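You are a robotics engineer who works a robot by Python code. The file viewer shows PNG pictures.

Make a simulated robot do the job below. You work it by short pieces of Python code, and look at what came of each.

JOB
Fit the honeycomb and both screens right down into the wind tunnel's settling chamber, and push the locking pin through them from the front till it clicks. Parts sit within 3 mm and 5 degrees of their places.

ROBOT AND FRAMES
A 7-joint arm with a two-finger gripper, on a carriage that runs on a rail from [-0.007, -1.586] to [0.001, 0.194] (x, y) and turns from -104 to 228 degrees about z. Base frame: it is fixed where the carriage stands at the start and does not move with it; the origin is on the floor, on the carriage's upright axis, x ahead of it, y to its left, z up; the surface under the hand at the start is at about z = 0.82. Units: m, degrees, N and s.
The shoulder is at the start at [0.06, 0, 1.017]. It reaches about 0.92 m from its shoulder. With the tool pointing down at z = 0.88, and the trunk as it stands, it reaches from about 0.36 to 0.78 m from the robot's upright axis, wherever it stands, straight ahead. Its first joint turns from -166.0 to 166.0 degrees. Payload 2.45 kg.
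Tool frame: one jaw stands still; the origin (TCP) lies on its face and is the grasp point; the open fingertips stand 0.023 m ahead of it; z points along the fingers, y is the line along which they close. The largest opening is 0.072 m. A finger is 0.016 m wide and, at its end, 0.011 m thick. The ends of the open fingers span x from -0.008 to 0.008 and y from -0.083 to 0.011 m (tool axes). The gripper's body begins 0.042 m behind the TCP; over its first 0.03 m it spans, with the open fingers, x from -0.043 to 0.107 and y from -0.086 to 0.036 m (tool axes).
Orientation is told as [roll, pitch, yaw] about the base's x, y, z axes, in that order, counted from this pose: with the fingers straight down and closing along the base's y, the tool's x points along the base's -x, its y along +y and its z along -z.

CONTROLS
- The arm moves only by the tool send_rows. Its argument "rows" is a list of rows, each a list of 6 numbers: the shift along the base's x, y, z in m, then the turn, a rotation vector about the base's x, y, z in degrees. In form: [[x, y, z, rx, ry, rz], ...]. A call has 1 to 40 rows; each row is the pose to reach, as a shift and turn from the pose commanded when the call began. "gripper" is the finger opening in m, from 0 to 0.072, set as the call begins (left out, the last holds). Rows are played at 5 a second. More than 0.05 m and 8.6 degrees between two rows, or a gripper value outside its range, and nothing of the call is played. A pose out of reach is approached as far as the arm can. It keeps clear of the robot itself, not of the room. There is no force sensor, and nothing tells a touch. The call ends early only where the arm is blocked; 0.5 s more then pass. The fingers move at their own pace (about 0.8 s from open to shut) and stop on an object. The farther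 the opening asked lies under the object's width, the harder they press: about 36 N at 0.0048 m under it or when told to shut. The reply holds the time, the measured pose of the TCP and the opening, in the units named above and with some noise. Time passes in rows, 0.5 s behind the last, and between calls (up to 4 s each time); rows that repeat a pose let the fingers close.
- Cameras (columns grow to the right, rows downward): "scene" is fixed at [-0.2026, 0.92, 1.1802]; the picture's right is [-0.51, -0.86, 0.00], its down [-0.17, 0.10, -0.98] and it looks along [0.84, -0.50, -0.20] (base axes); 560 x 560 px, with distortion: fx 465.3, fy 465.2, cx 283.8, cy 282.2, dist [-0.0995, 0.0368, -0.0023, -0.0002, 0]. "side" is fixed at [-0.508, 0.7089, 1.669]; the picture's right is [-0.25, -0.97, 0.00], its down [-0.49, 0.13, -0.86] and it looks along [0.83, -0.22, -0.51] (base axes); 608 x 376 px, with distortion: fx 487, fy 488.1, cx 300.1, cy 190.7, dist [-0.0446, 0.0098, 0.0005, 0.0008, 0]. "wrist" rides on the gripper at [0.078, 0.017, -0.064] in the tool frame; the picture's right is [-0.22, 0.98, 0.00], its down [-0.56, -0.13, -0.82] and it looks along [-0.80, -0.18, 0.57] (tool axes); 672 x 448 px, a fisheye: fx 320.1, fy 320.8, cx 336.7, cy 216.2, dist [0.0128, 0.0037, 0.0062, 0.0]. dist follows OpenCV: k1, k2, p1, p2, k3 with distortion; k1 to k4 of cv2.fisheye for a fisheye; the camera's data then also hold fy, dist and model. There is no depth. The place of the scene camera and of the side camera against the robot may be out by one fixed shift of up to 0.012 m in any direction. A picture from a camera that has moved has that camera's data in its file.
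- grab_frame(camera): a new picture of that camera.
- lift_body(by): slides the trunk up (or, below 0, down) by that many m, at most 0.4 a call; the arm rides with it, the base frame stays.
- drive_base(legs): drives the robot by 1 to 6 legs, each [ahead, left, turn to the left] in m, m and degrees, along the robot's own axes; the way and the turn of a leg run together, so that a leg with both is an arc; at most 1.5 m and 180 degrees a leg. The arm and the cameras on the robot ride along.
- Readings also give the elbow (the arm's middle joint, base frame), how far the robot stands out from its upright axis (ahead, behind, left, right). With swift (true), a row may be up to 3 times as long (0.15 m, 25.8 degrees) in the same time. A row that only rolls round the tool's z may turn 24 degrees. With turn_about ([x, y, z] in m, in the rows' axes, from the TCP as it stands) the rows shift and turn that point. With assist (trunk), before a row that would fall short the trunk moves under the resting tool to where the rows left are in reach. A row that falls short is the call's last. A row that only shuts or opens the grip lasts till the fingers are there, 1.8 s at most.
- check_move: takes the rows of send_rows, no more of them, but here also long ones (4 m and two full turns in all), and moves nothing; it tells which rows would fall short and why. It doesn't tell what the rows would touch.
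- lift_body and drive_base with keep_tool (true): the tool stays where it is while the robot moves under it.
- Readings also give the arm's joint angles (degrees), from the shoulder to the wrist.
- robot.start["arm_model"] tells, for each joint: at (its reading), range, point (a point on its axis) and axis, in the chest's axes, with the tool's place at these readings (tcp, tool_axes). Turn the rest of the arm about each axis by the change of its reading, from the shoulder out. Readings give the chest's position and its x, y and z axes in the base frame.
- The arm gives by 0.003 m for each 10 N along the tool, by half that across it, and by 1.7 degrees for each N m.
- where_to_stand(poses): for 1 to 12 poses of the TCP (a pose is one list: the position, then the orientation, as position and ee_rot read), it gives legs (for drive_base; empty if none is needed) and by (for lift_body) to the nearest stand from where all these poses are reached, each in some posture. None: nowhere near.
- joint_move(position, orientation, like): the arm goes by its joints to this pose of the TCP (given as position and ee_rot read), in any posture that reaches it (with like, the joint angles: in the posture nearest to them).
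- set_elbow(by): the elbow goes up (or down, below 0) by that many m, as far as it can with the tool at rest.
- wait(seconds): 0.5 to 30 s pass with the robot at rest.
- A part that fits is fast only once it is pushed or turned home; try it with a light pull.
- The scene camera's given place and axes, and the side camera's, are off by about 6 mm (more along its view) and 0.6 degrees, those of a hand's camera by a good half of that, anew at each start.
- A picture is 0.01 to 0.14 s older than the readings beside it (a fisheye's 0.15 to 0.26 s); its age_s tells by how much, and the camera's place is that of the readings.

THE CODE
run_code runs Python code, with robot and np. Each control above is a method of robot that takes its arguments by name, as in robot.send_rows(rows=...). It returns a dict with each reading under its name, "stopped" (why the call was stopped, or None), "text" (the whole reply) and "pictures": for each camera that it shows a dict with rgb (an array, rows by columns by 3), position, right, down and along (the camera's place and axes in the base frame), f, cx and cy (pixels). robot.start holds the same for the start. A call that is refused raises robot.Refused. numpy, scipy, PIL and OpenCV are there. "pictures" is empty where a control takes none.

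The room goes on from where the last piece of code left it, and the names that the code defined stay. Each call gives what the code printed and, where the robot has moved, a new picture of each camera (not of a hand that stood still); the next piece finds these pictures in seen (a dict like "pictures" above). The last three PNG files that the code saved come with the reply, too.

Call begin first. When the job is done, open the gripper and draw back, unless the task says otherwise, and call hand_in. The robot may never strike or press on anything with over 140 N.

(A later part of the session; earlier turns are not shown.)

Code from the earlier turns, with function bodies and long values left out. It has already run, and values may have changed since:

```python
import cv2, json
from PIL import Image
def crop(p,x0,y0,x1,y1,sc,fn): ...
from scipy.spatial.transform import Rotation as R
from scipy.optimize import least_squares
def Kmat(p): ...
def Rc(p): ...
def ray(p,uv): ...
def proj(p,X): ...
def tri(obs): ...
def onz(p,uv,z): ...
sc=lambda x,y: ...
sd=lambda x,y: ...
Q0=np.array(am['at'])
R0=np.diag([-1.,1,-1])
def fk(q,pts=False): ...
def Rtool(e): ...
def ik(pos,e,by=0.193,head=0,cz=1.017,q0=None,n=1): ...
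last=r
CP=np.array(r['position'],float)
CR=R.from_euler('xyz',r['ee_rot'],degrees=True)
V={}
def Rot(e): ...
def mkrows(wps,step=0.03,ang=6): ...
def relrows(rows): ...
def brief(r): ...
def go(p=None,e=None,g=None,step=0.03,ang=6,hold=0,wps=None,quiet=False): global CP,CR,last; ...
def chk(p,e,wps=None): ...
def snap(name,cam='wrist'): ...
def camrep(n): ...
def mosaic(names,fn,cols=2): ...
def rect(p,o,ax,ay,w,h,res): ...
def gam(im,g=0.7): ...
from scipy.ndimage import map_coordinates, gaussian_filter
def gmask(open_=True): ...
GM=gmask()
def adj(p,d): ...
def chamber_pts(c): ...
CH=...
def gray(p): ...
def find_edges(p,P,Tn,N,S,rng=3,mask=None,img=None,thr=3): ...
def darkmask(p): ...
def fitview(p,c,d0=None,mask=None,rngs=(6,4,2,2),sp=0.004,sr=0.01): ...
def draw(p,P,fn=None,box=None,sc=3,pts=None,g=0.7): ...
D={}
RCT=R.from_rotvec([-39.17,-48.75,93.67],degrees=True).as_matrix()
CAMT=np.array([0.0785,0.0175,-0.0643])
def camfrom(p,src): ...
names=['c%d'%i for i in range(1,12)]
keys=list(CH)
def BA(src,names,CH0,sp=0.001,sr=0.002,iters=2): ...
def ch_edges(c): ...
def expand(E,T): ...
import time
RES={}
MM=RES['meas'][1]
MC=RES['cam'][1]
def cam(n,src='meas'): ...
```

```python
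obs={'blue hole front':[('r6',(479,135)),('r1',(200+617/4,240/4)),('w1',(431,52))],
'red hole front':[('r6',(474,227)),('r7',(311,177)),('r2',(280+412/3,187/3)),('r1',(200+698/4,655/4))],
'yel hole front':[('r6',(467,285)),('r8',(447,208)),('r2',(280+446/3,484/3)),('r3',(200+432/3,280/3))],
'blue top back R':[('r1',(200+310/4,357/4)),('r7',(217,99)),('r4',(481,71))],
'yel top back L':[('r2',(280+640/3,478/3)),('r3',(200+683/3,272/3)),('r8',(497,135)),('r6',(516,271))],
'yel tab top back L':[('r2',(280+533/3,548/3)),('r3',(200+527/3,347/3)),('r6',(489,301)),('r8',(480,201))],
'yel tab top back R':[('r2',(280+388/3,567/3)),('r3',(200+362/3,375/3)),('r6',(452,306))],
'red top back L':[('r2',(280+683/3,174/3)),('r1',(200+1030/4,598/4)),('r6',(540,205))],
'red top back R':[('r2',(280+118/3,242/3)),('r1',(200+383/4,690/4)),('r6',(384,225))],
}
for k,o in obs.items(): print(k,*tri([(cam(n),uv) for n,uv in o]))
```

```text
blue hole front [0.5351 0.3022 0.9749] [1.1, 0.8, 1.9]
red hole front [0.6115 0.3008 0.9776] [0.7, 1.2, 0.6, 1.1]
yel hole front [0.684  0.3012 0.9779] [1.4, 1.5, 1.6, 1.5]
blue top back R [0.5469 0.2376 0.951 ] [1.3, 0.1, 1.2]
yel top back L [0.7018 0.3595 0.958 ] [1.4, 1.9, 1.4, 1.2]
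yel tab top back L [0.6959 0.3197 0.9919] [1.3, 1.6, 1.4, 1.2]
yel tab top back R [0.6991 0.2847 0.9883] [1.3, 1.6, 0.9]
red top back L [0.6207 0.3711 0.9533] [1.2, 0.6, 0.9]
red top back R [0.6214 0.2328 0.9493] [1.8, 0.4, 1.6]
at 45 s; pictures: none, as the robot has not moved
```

```python
FR={'b':dict(x=0.541,y=0.301,z=0.952,yaw=0.,pit=0.,rol=0.,t=0.006,w=0.062,tt=0.006,tw=0.018,th=0.038),
    'r':dict(x=0.616,y=0.301,z=0.952,yaw=0.,pit=0.,rol=0.,t=0.003,w=0.067,tt=0.003,tw=0.018,th=0.038),
    'y':dict(x=0.691,y=0.301,z=0.952,yaw=0.,pit=0.,rol=0.,t=0.012,w=0.057,tt=0.006,tw=0.018,th=0.038)}
def fpose(f): return R.from_euler('xyz',[f['rol'],f['pit'],f['yaw']]).as_matrix(),np.array([f['x'],f['y'],f['z']])
def fboxes(f,H=0.10):
    Rm,o=fpose(f)
    return [(Rm,o,np.array([-f['t'],-f['w'],-H]),np.array([f['t'],f['w'],0])),(Rm,o,np.array([-f['tt'],-f['tw'],0]),np.array([f['tt'],f['tw'],f['th']]))]
def box_samples(b,ns,skipbottom=True):
    Rm,o,lo,hi=b;P=[];Tn=[];N=[];F=[]
    for a in range(3):
        i,j=[k for k in range(3) if k!=a]
        for si in (0,1):
            for sj in (0,1):
                if skipbottom and j==2 and sj==0: continue
                n=ns[a];fr=(np.arange(n)+0.5)/n
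                if n<=3: fr=0.5+(fr-0.5)*0.6
                x=np.zeros((n,3));x[:,a]=lo[a]+(hi[a]-lo[a])*fr;x[:,i]=(lo,hi)[si][i];x[:,j]=(lo,hi)[sj][j]
                ni=np.eye(3)[i]*(2*si-1);nj=np.eye(3)[j]*(2*sj-1)
                P.append(x@Rm.T+o);Tn.append((x+np.eye(3)[a]*.001)@Rm.T+o);N.append((x+(ni+nj)*.001)@Rm.T+o);F+= [[Rm@ni,Rm@nj]]*n
    return np.vstack(P),np.vstack(Tn),np.vstack(N),np.array(F)
def fsamples(f,H=0.10,bottom=False):
    b=fboxes(f,H);a=box_samples(b[0],(3,16,12),not bottom);c=box_samples(b[1],(3,6,6))
    return [np.concatenate([a[i],c[i]]) for i in range(4)]
def occluded(c,P,boxes,eps=0.0004):
    out=np.zeros(len(P),bool)
    for Rm,o,lo,hi in boxes:
        a=(c-o)@Rm;d=(P-c)@Rm;d=np.where(np.abs(d)<1e-9,1e-9,d)
        t1=(lo+eps-a)/d;t2=(hi-eps-a)/d
        tn=np.minimum(t1,t2).max(1);tf=np.maximum(t1,t2).min(1)
        out|=(tn<tf)&(tn<0.999)&(tf>0)
    return out
def find_cedges(p,P,Tn,N,rng=3,mask=None,thr=6):
    im=np.stack([gaussian_filter(p['rgb'][...,k].astype(float),0.5) for k in range(3)],-1)
    u=proj(p,P);t=proj(p,Tn)-u;t/=np.linalg.norm(t,axis=1)[:,None]+1e-12
    n=np.c_[-t[:,1],t[:,0]]
    ss=np.arange(-rng-1,rng+1.01,0.25);prof=np.zeros((len(u),len(ss),3))
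    for k in (-1,0,1):
        xy=u[:,None,:]+n[:,None,:]*ss[None,:,None]+t[:,None,:]*k
        for c in range(3): prof[...,c]+=map_coordinates(im[...,c],[xy[...,1],xy[...,0]],order=1,mode='nearest')/3
    d=np.linalg.norm(prof[:,4:]-prof[:,:-4],axis=2);s2=ss[2:-2]
    j=d.argmax(1);ok=(j>1)&(j<len(s2)-2)&(d.max(1)>thr);off=np.zeros(len(u))
    for i in np.where(ok)[0]:
        lo,hi=max(0,j[i]-4),min(len(s2),j[i]+5);w=np.clip(d[i,lo:hi]-0.6*d[i,j[i]],0,None);off[i]=(w*s2[lo:hi]).sum()/w.sum()
    H,W=im.shape[:2]
    ok&=(u[:,0]>4)&(u[:,0]<W-5)&(u[:,1]>4)&(u[:,1]<H-5)
    if mask is not None: ok&=mask[np.clip(u[:,1].astype(int),0,H-1),np.clip(u[:,0].astype(int),0,W-1)]==0
    return u+n*off[:,None],n,ok
def silh(p,P,F):
    v=p['position']-P;a=np.sum(v*F[:,0],1)>0;b=np.sum(v*F[:,1],1)>0
    return a^b
def rob(r,s=0.4): r=r/s;return np.sign(r)*np.sqrt(np.log1p(r*r))
rn=['r1','r2','r3','r4','r5','r6','r7','r8']
fk_=list(FR['b'])
x=np.r_[[FR[c][k] for c in 'bry' for k in fk_],np.zeros(6*len(rn))]
def unp(x): return {c:dict(zip(fk_,x[i*11:i*11+11])) for i,c in enumerate('bry')},x[33:].reshape(-1,6)
for rng in (6,4,3,2,2):
    F_,dv=unp(x);boxes=sum([fboxes(F_[c]) for c in 'bry'],[]);ob={}
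    SS=[np.concatenate(z) for z in zip(*[fsamples(F_[c]) for c in 'bry'])]
    for n,d in zip(rn,dv):
        p=adj(cam(n),d);e,nn,ok=find_cedges(p,*SS[:3],rng,GM)
        ok&=silh(p,SS[0],SS[3])&~occluded(p['position'],SS[0],boxes);ob[n]=(e,nn,ok)
    def f(x):
        F_,dv=unp(x);P=np.concatenate([fsamples(F_[c])[0] for c in 'bry']);out=[]
        for n,d in zip(rn,dv):
            e,nn,ok=ob[n];out.append(rob(np.sum((proj(adj(cam(n),d),P[ok])-e[ok])*nn[ok],1),0.2*rng))
        out.append((dv/np.r_[[0.0008]*3,[0.002]*3]).ravel())
        return np.concatenate(out)
    r=least_squares(f,x,x_scale=0.001,max_nfev=10);x=r.x
FR,dv=unp(x)
for c in 'bry': print(c,{k:round(float(v)*1000,1) for k,v in FR[c].items()})
for n,d in zip(rn,dv): print('  ',n,(Rc(V[n])@d[:3]*1000).round(1),np.degrees(Rc(V[n])@d[3:]).round(2),ob[n][2].sum())
SS=[np.concatenate(z) for z in zip(*[fsamples(FR[c]) for c in 'bry'])]
draw(adj(cam('r6'),dv[5]),SS[0][ob['r6'][2]],'a.png',(340,40,580,320),4);draw(adj(cam('r4'),dv[3]),SS[0][ob['r4'][2]],'b.png',(250,30,530,250),4);
```

```text
b {'x': 541.0, 'y': 301.8, 'z': 955.9, 'yaw': -5.3, 'pit': 1.7, 'rol': -0.8, 't': 6.8, 'w': 62.6, 'tt': 5.8, 'tw': 17.7, 'th': 35.8}
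r {'x': 615.8, 'y': 301.5, 'z': 955.9, 'yaw': -6.9, 'pit': 3.9, 'rol': -1.5, 't': 3.8, 'w': 67.6, 'tt': 3.8, 'tw': 17.9, 'th': 35.5}
y {'x': 690.4, 'y': 301.0, 'z': 955.9, 'yaw': -4.5, 'pit': 8.2, 'rol': -1.1, 't': 12.8, 'w': 57.7, 'tt': 5.6, 'tw': 17.7, 'th': 35.8}
   r1 [ 0.4 -0.6 -1.6] [-0.02 -0.06  0.12] 146
   r2 [ 0.1 -1.7 -0.8] [ 0.05 -0.03 -0.08] 110
   r3 [-0.5 -0.3 -1.2] [-0.03  0.06 -0.03] 71
   r4 [-0.   0.2  0.9] [0.1  0.07 0.08] 152
   r5 [-0.3  0.5  0.3] [ 0.1  -0.05 -0.15] 172
   r6 [-0.2  0.5  1.3] [ 0.07  0.01 -0.08] 164
   r7 [0.1 0.6 0. ] [-0.08 -0.    0.05] 148
   r8 [0.5 0.9 1.1] [-0.15 -0.01  0.12] 126
at 45 s; pictures: a.png, b.png
```

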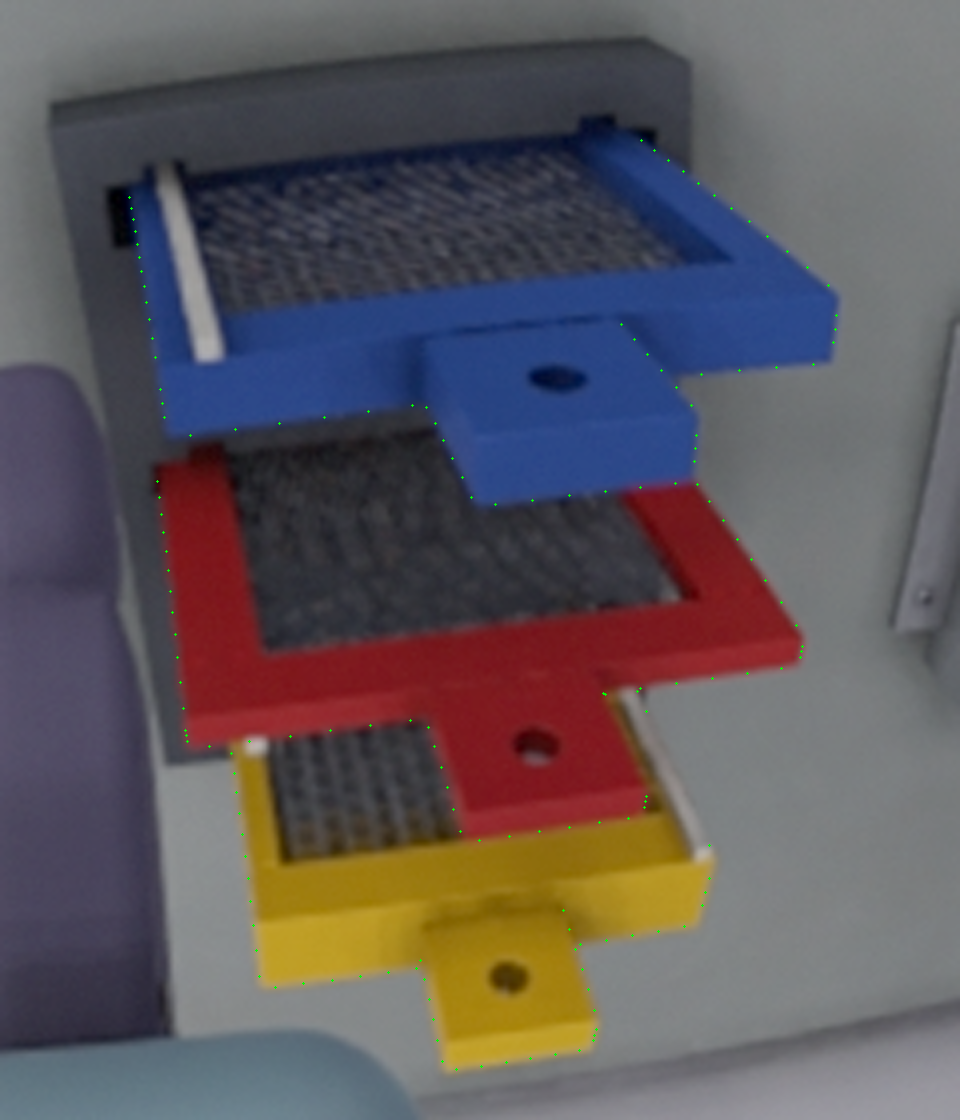

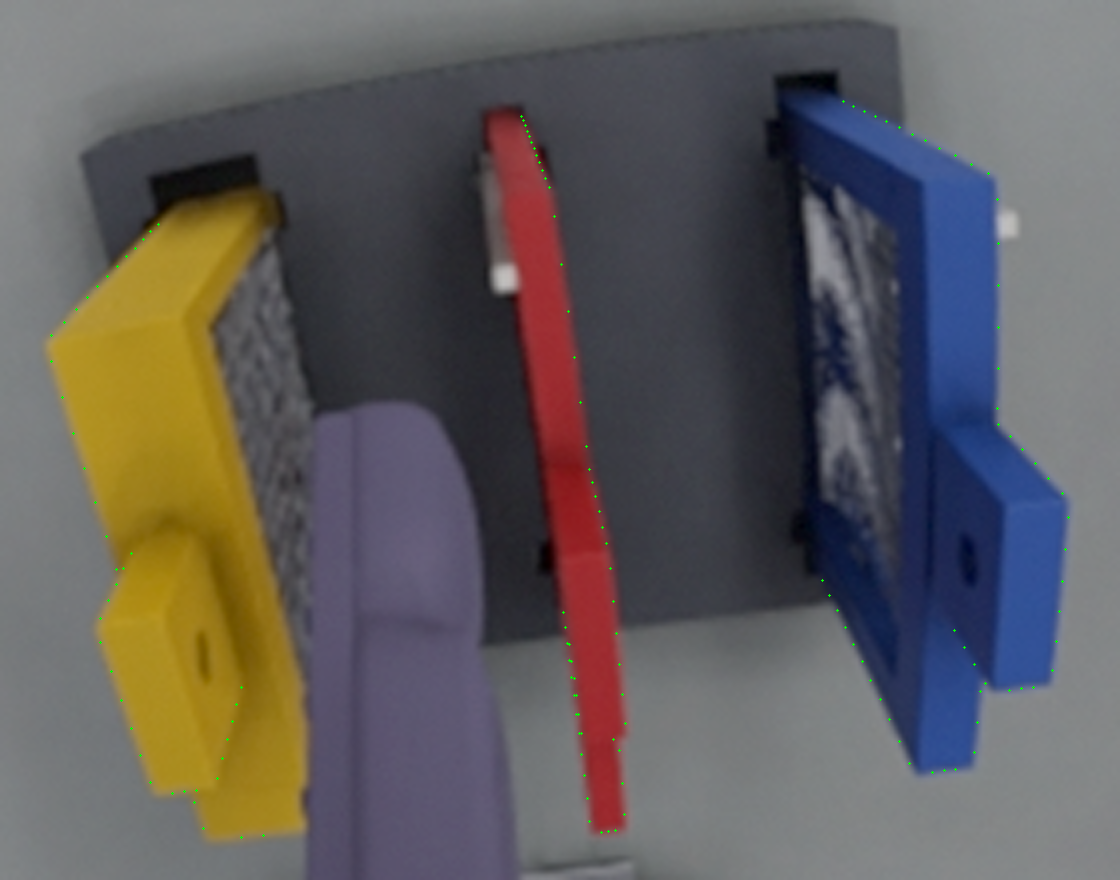

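```python
print(last['chest position'],last['trunk travel left (down, up)'])
qg=np.array([-25,60,20,40,-50,90,-160.])
for head in (0,30):
  for p,pits in [([0.7105,0.591,1.125],(20,25,30,35)),([0.7105,0.591,0.98],(25,30)),([0.6725,0.591,1.125],(10,20,25)),([0.6275,0.591,1.125],(0,10,20))]:
    for pit in pits:
        print(head,p,pit,ik(p,[0,pit,180],by=0.191,cz=1.102,head=head,q0=qg+[head,0,0,0,0,0,0]))
for p,e,q in [([0.616,0.301,0.98],[0,25,0],Q0),([0.616,0.301,1.13],[0,25,0],Q0),([0.69,0.301,0.98],[0,15,0],Q0),([0.69,0.301,1.05],[0,15,0],Q0),([0.541,0.301,0.98],[0,20,180],qg),([0.541,0.301,1.1],[0,20,180],qg)]:
    for head in (0,30): print(head,p,e,ik(p,e,by=0.191,cz=1.102,head=head,q0=q))
```

```text
[0.001, 0.1903, 1.1027] [-0.585, 0.005]
0 [0.7105, 0.591, 1.125] 20 (np.float64(2.2), array([ -29.,   71.,   48.,   14.,  -90.,  102., -172.]))
0 [0.7105, 0.591, 1.125] 25 (np.float64(0.0), array([ -31.,   61.,   17.,   32.,  -55.,   82., -160.]))
0 [0.7105, 0.591, 1.125] 30 (np.float64(0.0), array([ -30.,   58.,   17.,   41.,  -57.,   72., -151.]))
0 [0.7105, 0.591, 1.125] 35 (np.float64(0.0), array([ -30.,   55.,   16.,   49.,  -59.,   64., -143.]))
0 [0.7105, 0.591, 0.98] 25 (np.float64(0.0), array([ -29.,   66.,   18.,   47.,  -55.,   60., -142.]))
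0 [0.7105, 0.591, 0.98] 30 (np.float64(0.0), array([ -29.,   64.,   16.,   53.,  -59.,   53., -133.]))
0 [0.6725, 0.591, 1.125] 10 (np.float64(1.4), array([ -27.,   68.,   52.,   22.,  -90.,  110., -172.]))
0 [0.6725, 0.591, 1.125] 20 (np.float64(0.0), array([ -29.,   56.,   19.,   44.,  -54.,   81., -156.]))
0 [0.6725, 0.591, 1.125] 25 (np.float64(0.0), array([ -29.,   53.,   19.,   51.,  -55.,   72., -149.]))
0 [0.6275, 0.591, 1.125] 0 (np.float64(0.0), array([ -27.,   61.,   32.,   32.,  -64.,  111., -172.]))
0 [0.6275, 0.591, 1.125] 10 (np.float64(0.0), array([ -29.,   53.,   22.,   49.,  -51.,   88., -159.]))
0 [0.6275, 0.591, 1.125] 20 (np.float64(0.0), array([ -29.,   48.,   21.,   60.,  -53.,   73., -146.]))
30 [0.7105, 0.591, 1.125] 20 (np.float64(0.0), array([   2.,   63.,   18.,   28.,  -54.,   89., -168.]))
30 [0.7105, 0.591, 1.125] 25 (np.float64(0.0), array([   3.,   58.,   19.,   39.,  -54.,   77., -159.]))
30 [0.7105, 0.591, 1.125] 30 (np.float64(0.0), array([   4.,   55.,   18.,   47.,  -56.,   68., -150.]))
30 [0.7105, 0.591, 1.125] 35 (np.float64(0.0), array([   3.,   53.,   17.,   53.,  -59.,   60., -142.]))
30 [0.7105, 0.591, 0.98] 25 (np.float64(0.0), array([   5.,   64.,   18.,   52.,  -55.,   57., -142.]))
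30 [0.7105, 0.591, 0.98] 30 (np.float64(0.0), array([   4.,   62.,   16.,   58.,  -58.,   49., -133.]))
30 [0.6725, 0.591, 1.125] 10 (np.float64(0.0), array([   5.,   61.,   27.,   32.,  -61.,   99., -170.]))
30 [0.6725, 0.591, 1.125] 20 (np.float64(0.0), array([   4.,   53.,   20.,   49.,  -53.,   77., -156.]))
30 [0.6725, 0.591, 1.125] 25 (np.float64(0.0), array([   4.,   51.,   20.,   55.,  -54.,   69., -149.]))
30 [0.6275, 0.591, 1.125] 0 (np.float64(0.0), array([   8.,   58.,   35.,   40.,  -63.,  106., -170.]))
30 [0.6275, 0.591, 1.125] 10 (np.float64(0.0), array([   5.,   51.,   23.,   53.,  -49.,   85., -159.]))
30 [0.6275, 0.591, 1.125] 20 (np.float64(0.0), array([   5.,   46.,   22.,   64.,  -52.,   70., -147.]))
0 [0.616, 0.301, 0.98] [0, 25, 0] (np.float64(0.0), array([ -4.,  56.,  11.,  70., -33.,  95., -14.]))
30 [0.616, 0.301, 0.98] [0, 25, 0] (np.float64(0.0), array([ 25.,  56.,   5.,  69., -30.,  96., -20.]))
0 [0.616, 0.301, 1.13] [0, 25, 0] (np.float64(0.0), array([ -4.,  47.,  12.,  61., -44., 120., -27.]))
30 [0.616, 0.301, 1.13] [0, 25, 0] (np.float64(0.0), array([ 25.,  47.,   5.,  60., -42., 122., -33.]))
0 [0.69, 0.301, 0.98] [0, 15, 0] (np.float64(0.0), array([ -5.,  62.,   9.,  54., -34.,  95., -16.]))
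30 [0.69, 0.301, 0.98] [0, 15, 0] (np.float64(0.0), array([ 25.,  63.,   5.,  52., -31.,  96., -21.]))
0 [0.69, 0.301, 1.05] [0, 15, 0] (np.float64(0.0), array([ -6.,  58.,   9.,  49., -38., 106., -21.]))
30 [0.69, 0.301, 1.05] [0, 15, 0] (np.float64(0.0), array([ 25.,  59.,   4.,  48., -36., 108., -26.]))
0 [0.541, 0.301, 0.98] [0, 20, 180] (np.float64(0.0), array([ -14.,   33.,    1.,  120.,  -40.,   11., -132.]))
30 [0.541, 0.301, 0.98] [0, 20, 180] (np.float64(0.0), array([  21.,   33.,    2.,  120.,  -35.,   10., -140.]))
0 [0.541, 0.301, 1.1] [0, 20, 180] (np.float64(0.0), array([   1.,   21.,   20.,  115.,  -35.,   33., -151.]))
30 [0.541, 0.301, 1.1] [0, 20, 180] (np.float64(0.0), array([  27.,   20.,   10.,  114.,  -24.,   31., -163.]))
at 45 s; pictures: none, as the robot has not moved
```

```python
TC=adj(dict(V['c8'],position=CAMT,right=RCT[:,0],down=RCT[:,1],along=RCT[:,2]),MM)  # camera in tool frame
print(TC['position'])
pts=[]
for z in np.linspace(-0.04,0.023,22): pts+= [[0.008,0,z],[-0.008,0,z],[0.008,-0.0718,z],[-0.008,-0.0718,z]]
for y in np.linspace(0,0.011,6): pts+=[[0.008,y,0.023],[0.008,-0.0718-y,0.023]]
TC['rgb']=V['c8']['rgb']
draw(TC,np.array(pts),'a.png',(90,110,400,320),4,g=0.5)
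# lugs
ims=[]
for n,xx in [('c2',0.5876),('c4',0.5876),('c3',0.5876),('c6',0.5876),('c1',0.7376),('c8',0.7376),('c6',0.7376),('c11',0.7376)]:
    ims.append(gam(rect(RES['meas'][3][n],[xx,0.6215,1.01],[0,-1,0],[0,0,-1],300,300,0.0002),0.4))
Image.fromarray(np.vstack([np.hstack(ims[:4]),np.hstack(ims[4:])])).save('b.png')
for p,e in [([0.69,0.30,1.10],[0,15,0]),([0.69,0.30,1.17],[0,15,0]),([0.65,0.30,1.17],[0,15,0]),([0.62,0.30,1.17],[0,28,0]),([0.58,0.30,1.17],[0,28,0])]: print(p,ik(p,e,by=0.191,cz=1.102))
```

```text
[ 0.0797  0.0194 -0.0651]
[0.69, 0.3, 1.1] (np.float64(0.0), array([ -6.,  56.,   8.,  44., -43., 116., -27.]))
[0.69, 0.3, 1.17] (np.float64(0.0), array([ -8.,  58.,   4.,  28., -54., 139., -43.]))
[0.65, 0.3, 1.17] (np.float64(0.0), array([ -6.,  46.,  10.,  52., -44., 119., -27.]))
[0.62, 0.3, 1.17] (np.float64(0.0), array([ -5.,  48.,  11.,  51., -54., 139., -39.]))
[0.58, 0.3, 1.17] (np.float64(0.0), array([ -3.,  41.,  14.,  66., -46., 126., -28.]))
at 45 s; pictures: a.png, b.png
```

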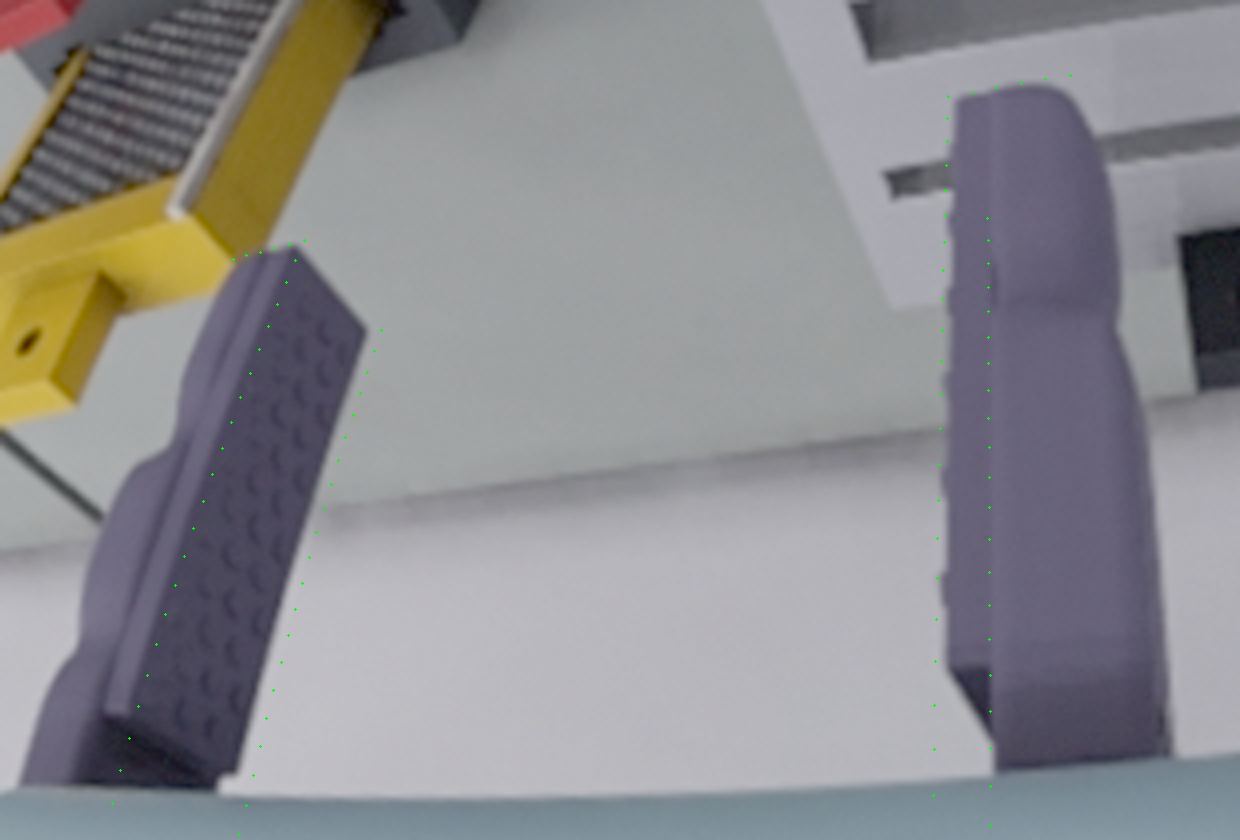

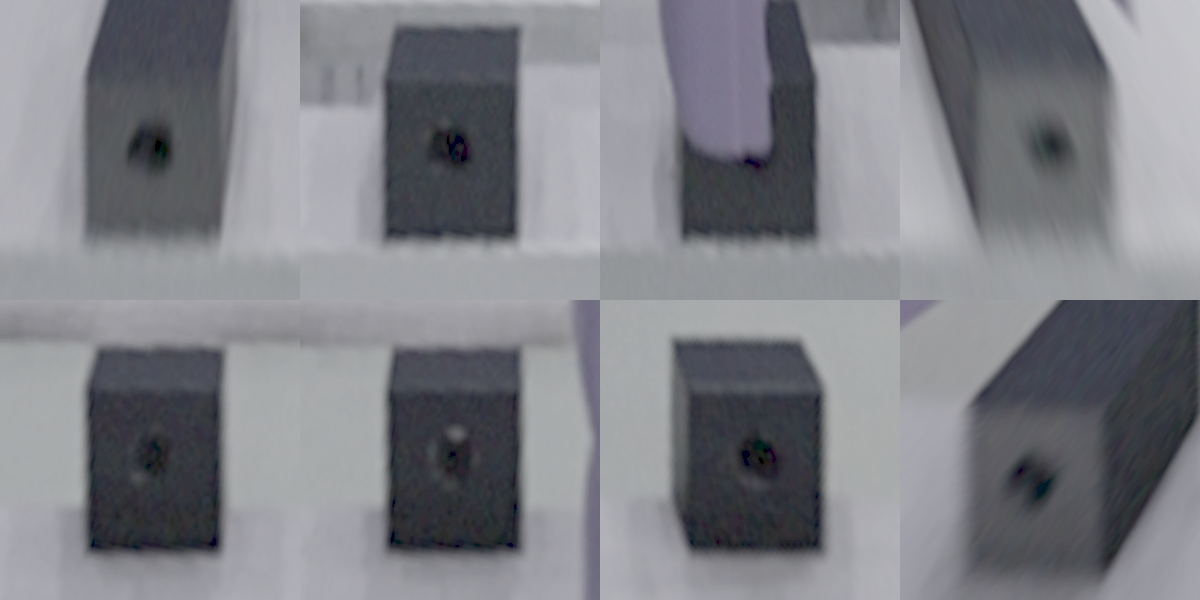

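```python
TCp=TC['position'].copy();TCR=Rc(TC).copy()
def camat(p,pos,Rt):
    q=dict(p);q['position']=pos+Rt@TCp;q['right'],q['down'],q['along']=(Rt@TCR).T;return q
def toolof(q):
    Rt=Rc(q)@TCR.T;return q['position']-Rt@TCp,Rt
def eul(Rt): return R.from_matrix(Rt@R0.T).as_euler('xyz',degrees=True)
def gmask2(g):
    m=gmask(False)
    P=[[sx*0.010,-g+dy,z] for sx in(-1,1) for dy,z in((0.001,0.025),(-0.012,0.025),(0.001,-0.042),(-0.019,-0.042),(-0.014,0.0))]
    cv2.fillConvexPoly(m,cv2.convexHull(proj(TC,P).astype(np.int32)),1);return m
def loc_rack(p,cols,rngs=(6,4,2,2)):
    c0=cam(p);d=np.zeros(6);mask=gmask2(p['g'])
    boxes=sum([fboxes(FR[c]) for c in cols],[]);SS=[np.concatenate(z) for z in zip(*[fsamples(FR[c]) for c in cols])]
    for rng in rngs:
        q=adj(c0,d);e,nn,ok=find_cedges(q,*SS[:3],rng,mask);ok&=silh(q,SS[0],SS[3])&~occluded(q['position'],SS[0],boxes)
        f=lambda x:np.r_[rob(np.sum((proj(adj(c0,x),SS[0][ok])-e[ok])*nn[ok],1),0.2*rng),x/np.r_[[0.001]*3,[0.002]*3]]
        d=least_squares(f,d,x_scale=0.001).x
    q=adj(c0,d);pos,Rt=toolof(q)
    print('vision tool',pos,eul(Rt).round(2),'vis-meas',((pos-p['mp'])*1000).round(1),'n',ok.sum())
    return q,pos,Rt,SS[0][ok]
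def grasp_pose(c,pit,yaw,dz=0.020,tz=0.011,half=0.0175):
    f=FR[c];e=[0,pit,yaw+np.degrees(-0.0058)];Rt=Rtool(e)
    G=np.array([f['x'],f['y'],f['z']+dz])
    return G+Rt@np.array([0,half,-tz]),e
gp,ge=grasp_pose('y',15,0);print(gp,ge)
go([0.66,0.32,1.07],ge,g=0.055,ang=8)
go(gp+[0,0.006,0.04],ge,hold=3);p=snap('gy1')
q,pos,Rt,PP=loc_rack(p,'ry');draw(q,PP,'a.png',(140,0,500,240),3);
```

```text
[0.6933 0.3185 0.9865] [0, 15, np.float64(-0.3323155211758774)]
t 46.8 pos [0.6598, 0.322, 1.0706] rot [0.0, 15.0, -0.3] g 0.0546 q [-8.7, 51.9, 6.7, 58.8, -33.4, 101.5, -17.5] stop None | cmd [0.66 0.32 1.07] [ 0.  15.  -0.3]
t 48.1 pos [0.6943, 0.327, 1.0258] rot [-0.2, 14.9, -0.5] g 0.0546 q [-9.4, 60.9, 5.9, 47.3, -34.9, 104.7, -19.5] stop None | cmd [0.6933 0.3245 1.0265] [ 0.  15.  -0.3]
vision tool [0.6931 0.3265 1.0281] [-0.17 15.05 -0.48] vis-meas [-1.2 -0.5  2.3] n 53
at 48 s; pictures: scene, wrist, side, a.png
```

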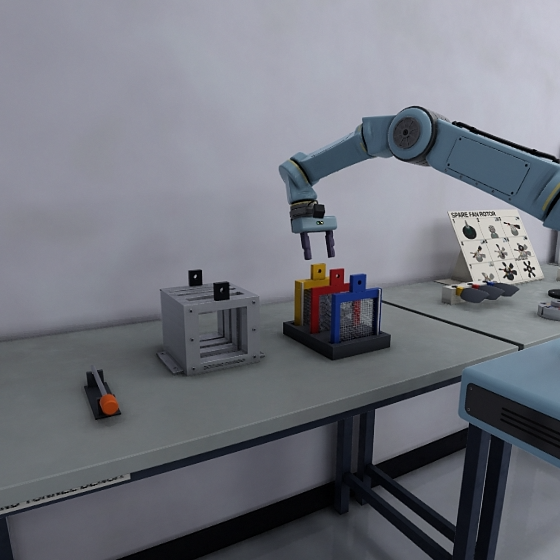

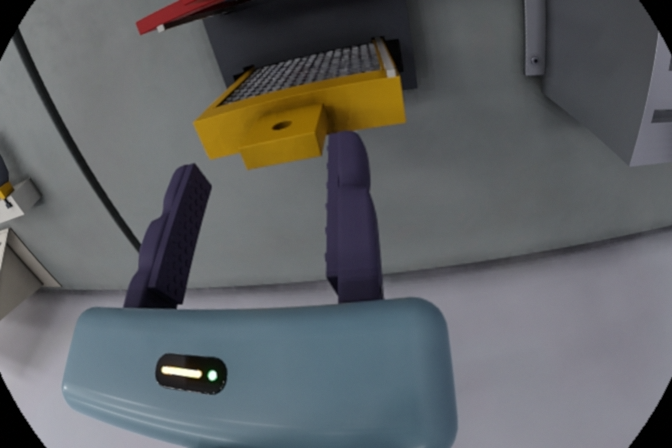

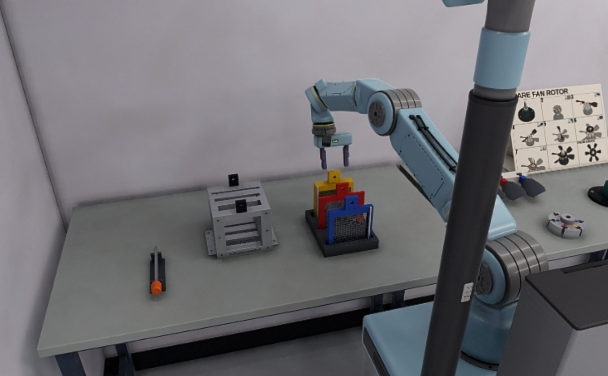

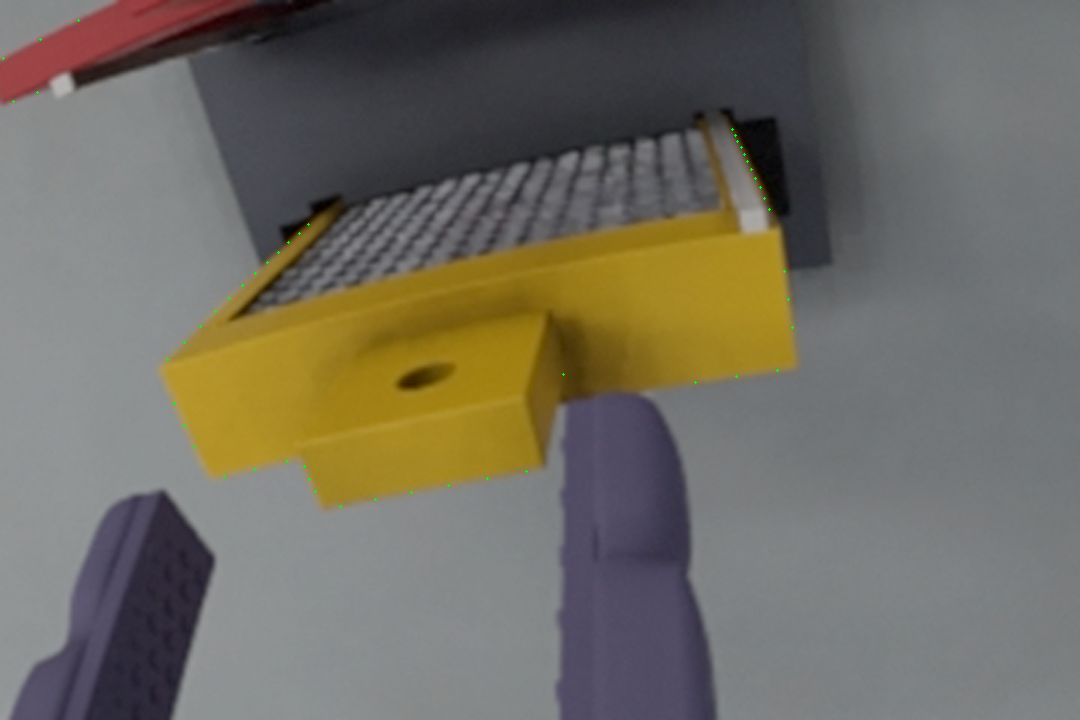

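```python
go(gp+[0,0.002,-0.001],ge,step=0.012,hold=3);p=snap('gy2')
q,pos,Rt,PP=loc_rack(p,'y');draw(q,PP,'a.png',(100,0,500,260),3);print('target',gp)
```

```text
t 49.5 pos [0.6934, 0.3231, 0.9859] rot [-0.2, 14.9, -0.5] g 0.0546 q [-8.8, 62.9, 6.3, 50.5, -32.4, 97.7, -16.5] stop None | cmd [0.6933 0.3205 0.9855] [ 0.  15.  -0.3]
vision tool [0.6921 0.3228 0.9865] [-0.23 15.02 -0.57] vis-meas [-1.3 -0.3  0.6] n 43
target [0.6933 0.3185 0.9865]
at 50 s; pictures: scene, wrist, side, a.png
```

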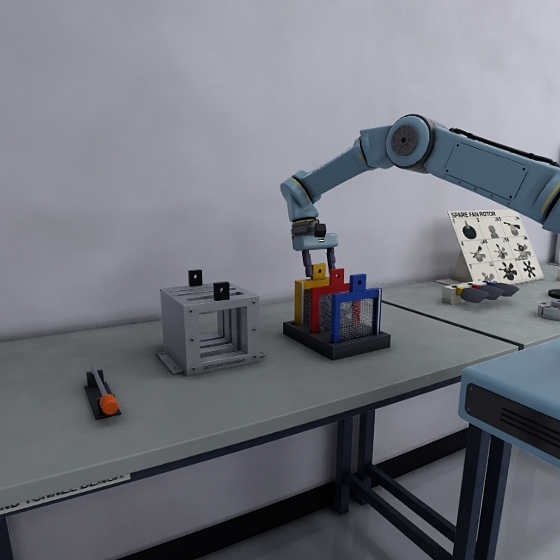

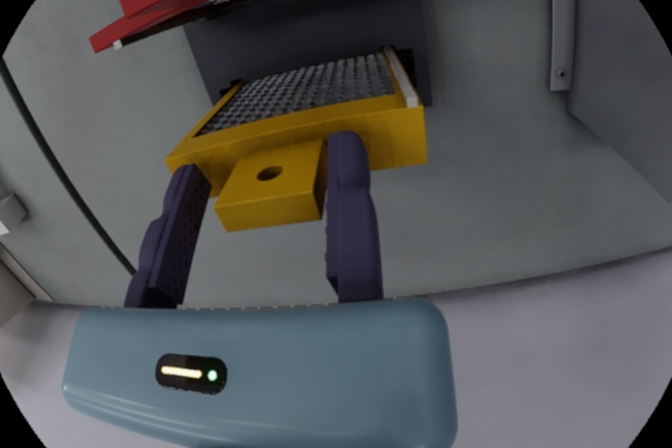

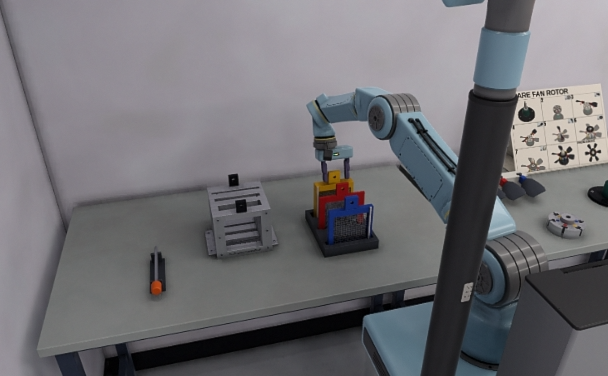

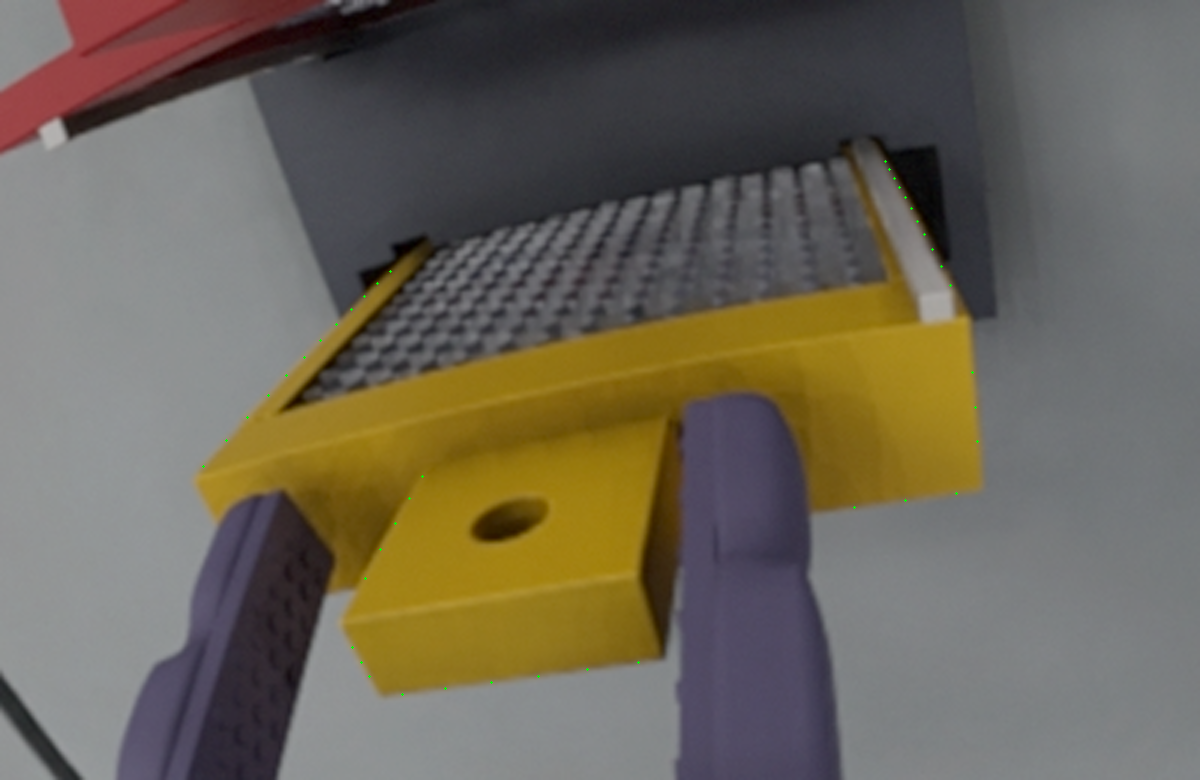

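```python
go(CP+(gp-pos)+[0,0.0003,-0.001],[0.15,15,-0.15],hold=3);p=snap('gy3')
q,pos,Rt,PP=loc_rack(p,'y');print('target',gp)
```

```text
t 50.4 pos [0.6942, 0.3195, 0.983] rot [-0.2, 14.9, -0.4] g 0.0546 q [-8.5, 63.2, 6.3, 50.1, -32.5, 97.9, -16.9] stop None | cmd [0.6945 0.3165 0.9845] [ 0.1 15.  -0.1]
vision tool [0.6938 0.3194 0.9853] [-0.26 15.07 -0.48] vis-meas [-0.4 -0.1  2.3] n 45
target [0.6933 0.3185 0.9865]
at 50 s; pictures: scene, wrist, side
```

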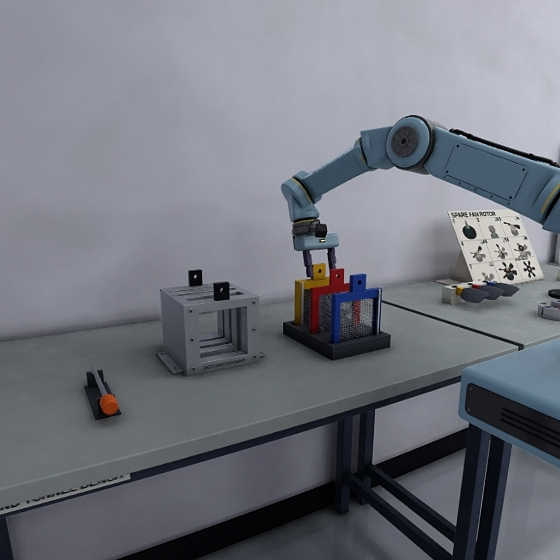

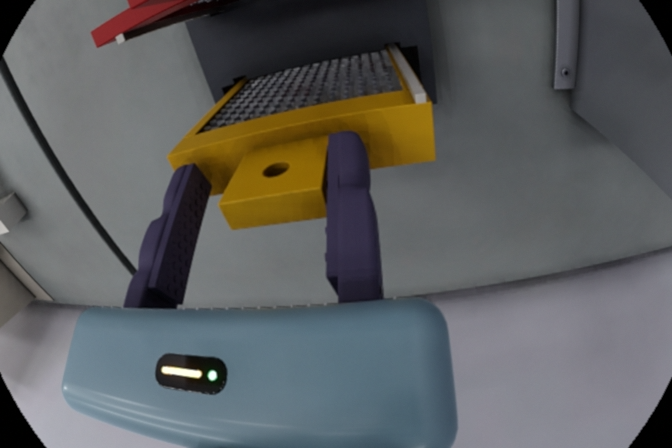

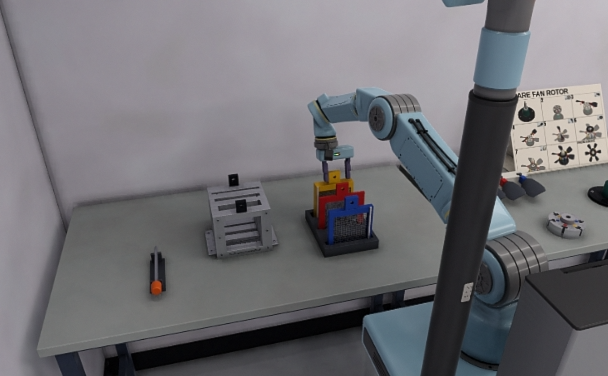

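```python
go(g=0.039,hold=2)
go(g=0.0,hold=4);p=snap('gy4');q,pos,Rt,PP=loc_rack(p,'y')
go(CP+[0,0,0.012],step=0.004,hold=1);p=snap('gy5')
go(CP+[0,0,0.04],step=0.008,hold=2);p=snap('gy6')
mosaic(['gy4','gy6'],'a.png')
```

```text
t 51.4 pos [0.6941, 0.3193, 0.9831] rot [0.3, 14.7, -0.3] g 0.039 q [-8.3, 62.9, 6.5, 50.7, -32.0, 97.1, -16.7] stop None | cmd [0.6945 0.3165 0.9845] [ 0.1 15.  -0.1]
t 53.0 pos [0.6941, 0.3193, 0.983] rot [0.2, 14.8, -0.4] g 0.0356 q [-8.3, 62.9, 6.5, 50.7, -32.0, 97.1, -16.6] stop None | cmd [0.6945 0.3165 0.9845] [ 0.1 15.  -0.1]
vision tool [0.6936 0.3189 0.9855] [ 0.17 14.8  -0.42] vis-meas [-0.5 -0.4  2.5] n 38
t 54.1 pos [0.6937, 0.3174, 0.9973] rot [0.2, 14.7, -0.3] g 0.0356 q [-8.2, 62.1, 6.3, 50.2, -32.5, 98.7, -17.6] stop None | cmd [0.6945 0.3165 0.9965] [ 0.1 15.  -0.1]
t 55.6 pos [0.6956, 0.3176, 1.0367] rot [0.2, 14.7, -0.3] g 0.0356 q [-8.7, 60.2, 5.6, 47.1, -34.8, 105.5, -20.8] stop None | cmd [0.6945 0.3165 1.0365] [ 0.1 15.  -0.1]
at 56 s; pictures: scene, wrist, side, a.png
```

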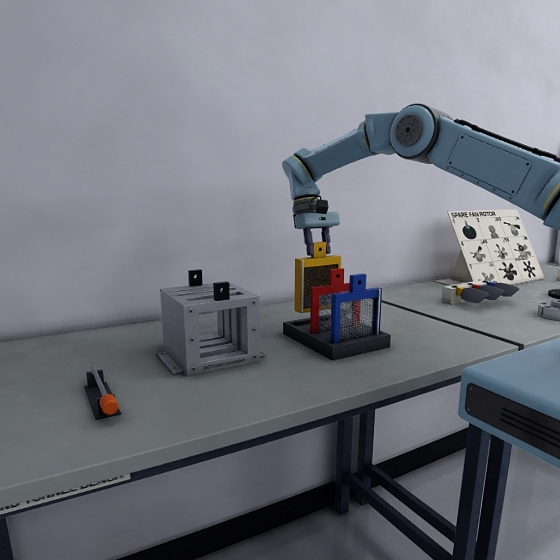

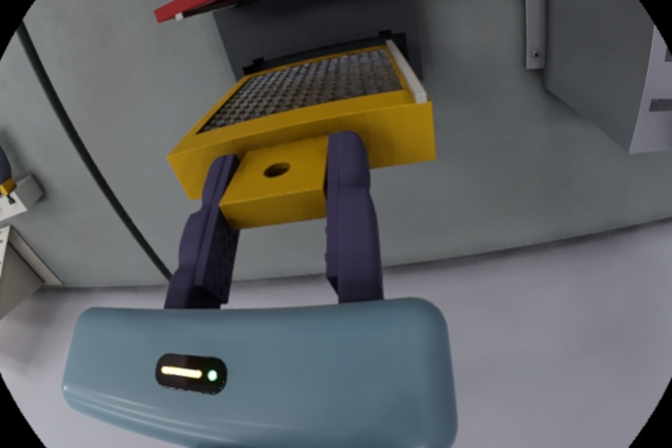

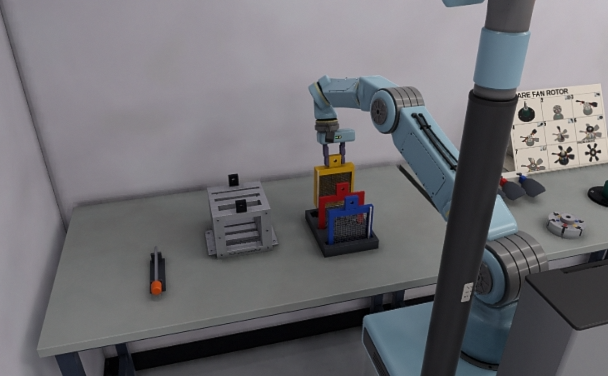

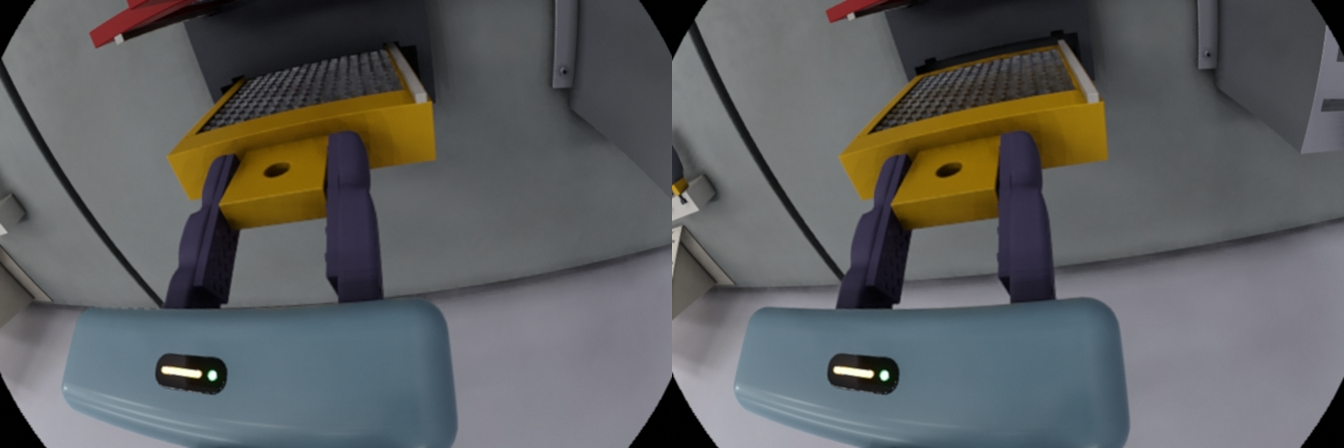

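```python
go(wps=[([0.68,0.3165,1.10],CR),([0.665,0.3165,1.17],CR)],step=0.015,hold=2);p=snap('gy7');ps=snap('s_y7','scene')
crop(ps,270,150,390,330,6,'a.png');crop(p,150,20,460,240,4,'b.png')
```

```text
t 58.3 pos [0.6654, 0.3179, 1.1694] rot [0.2, 14.7, -0.3] g 0.0356 q [-9.9, 50.1, 3.5, 44.5, -42.5, 124.1, -30.6] stop None | cmd [0.665  0.3165 1.17  ] [ 0.1 15.  -0.1]
at 58 s; pictures: scene, wrist, side, a.png, b.png
```

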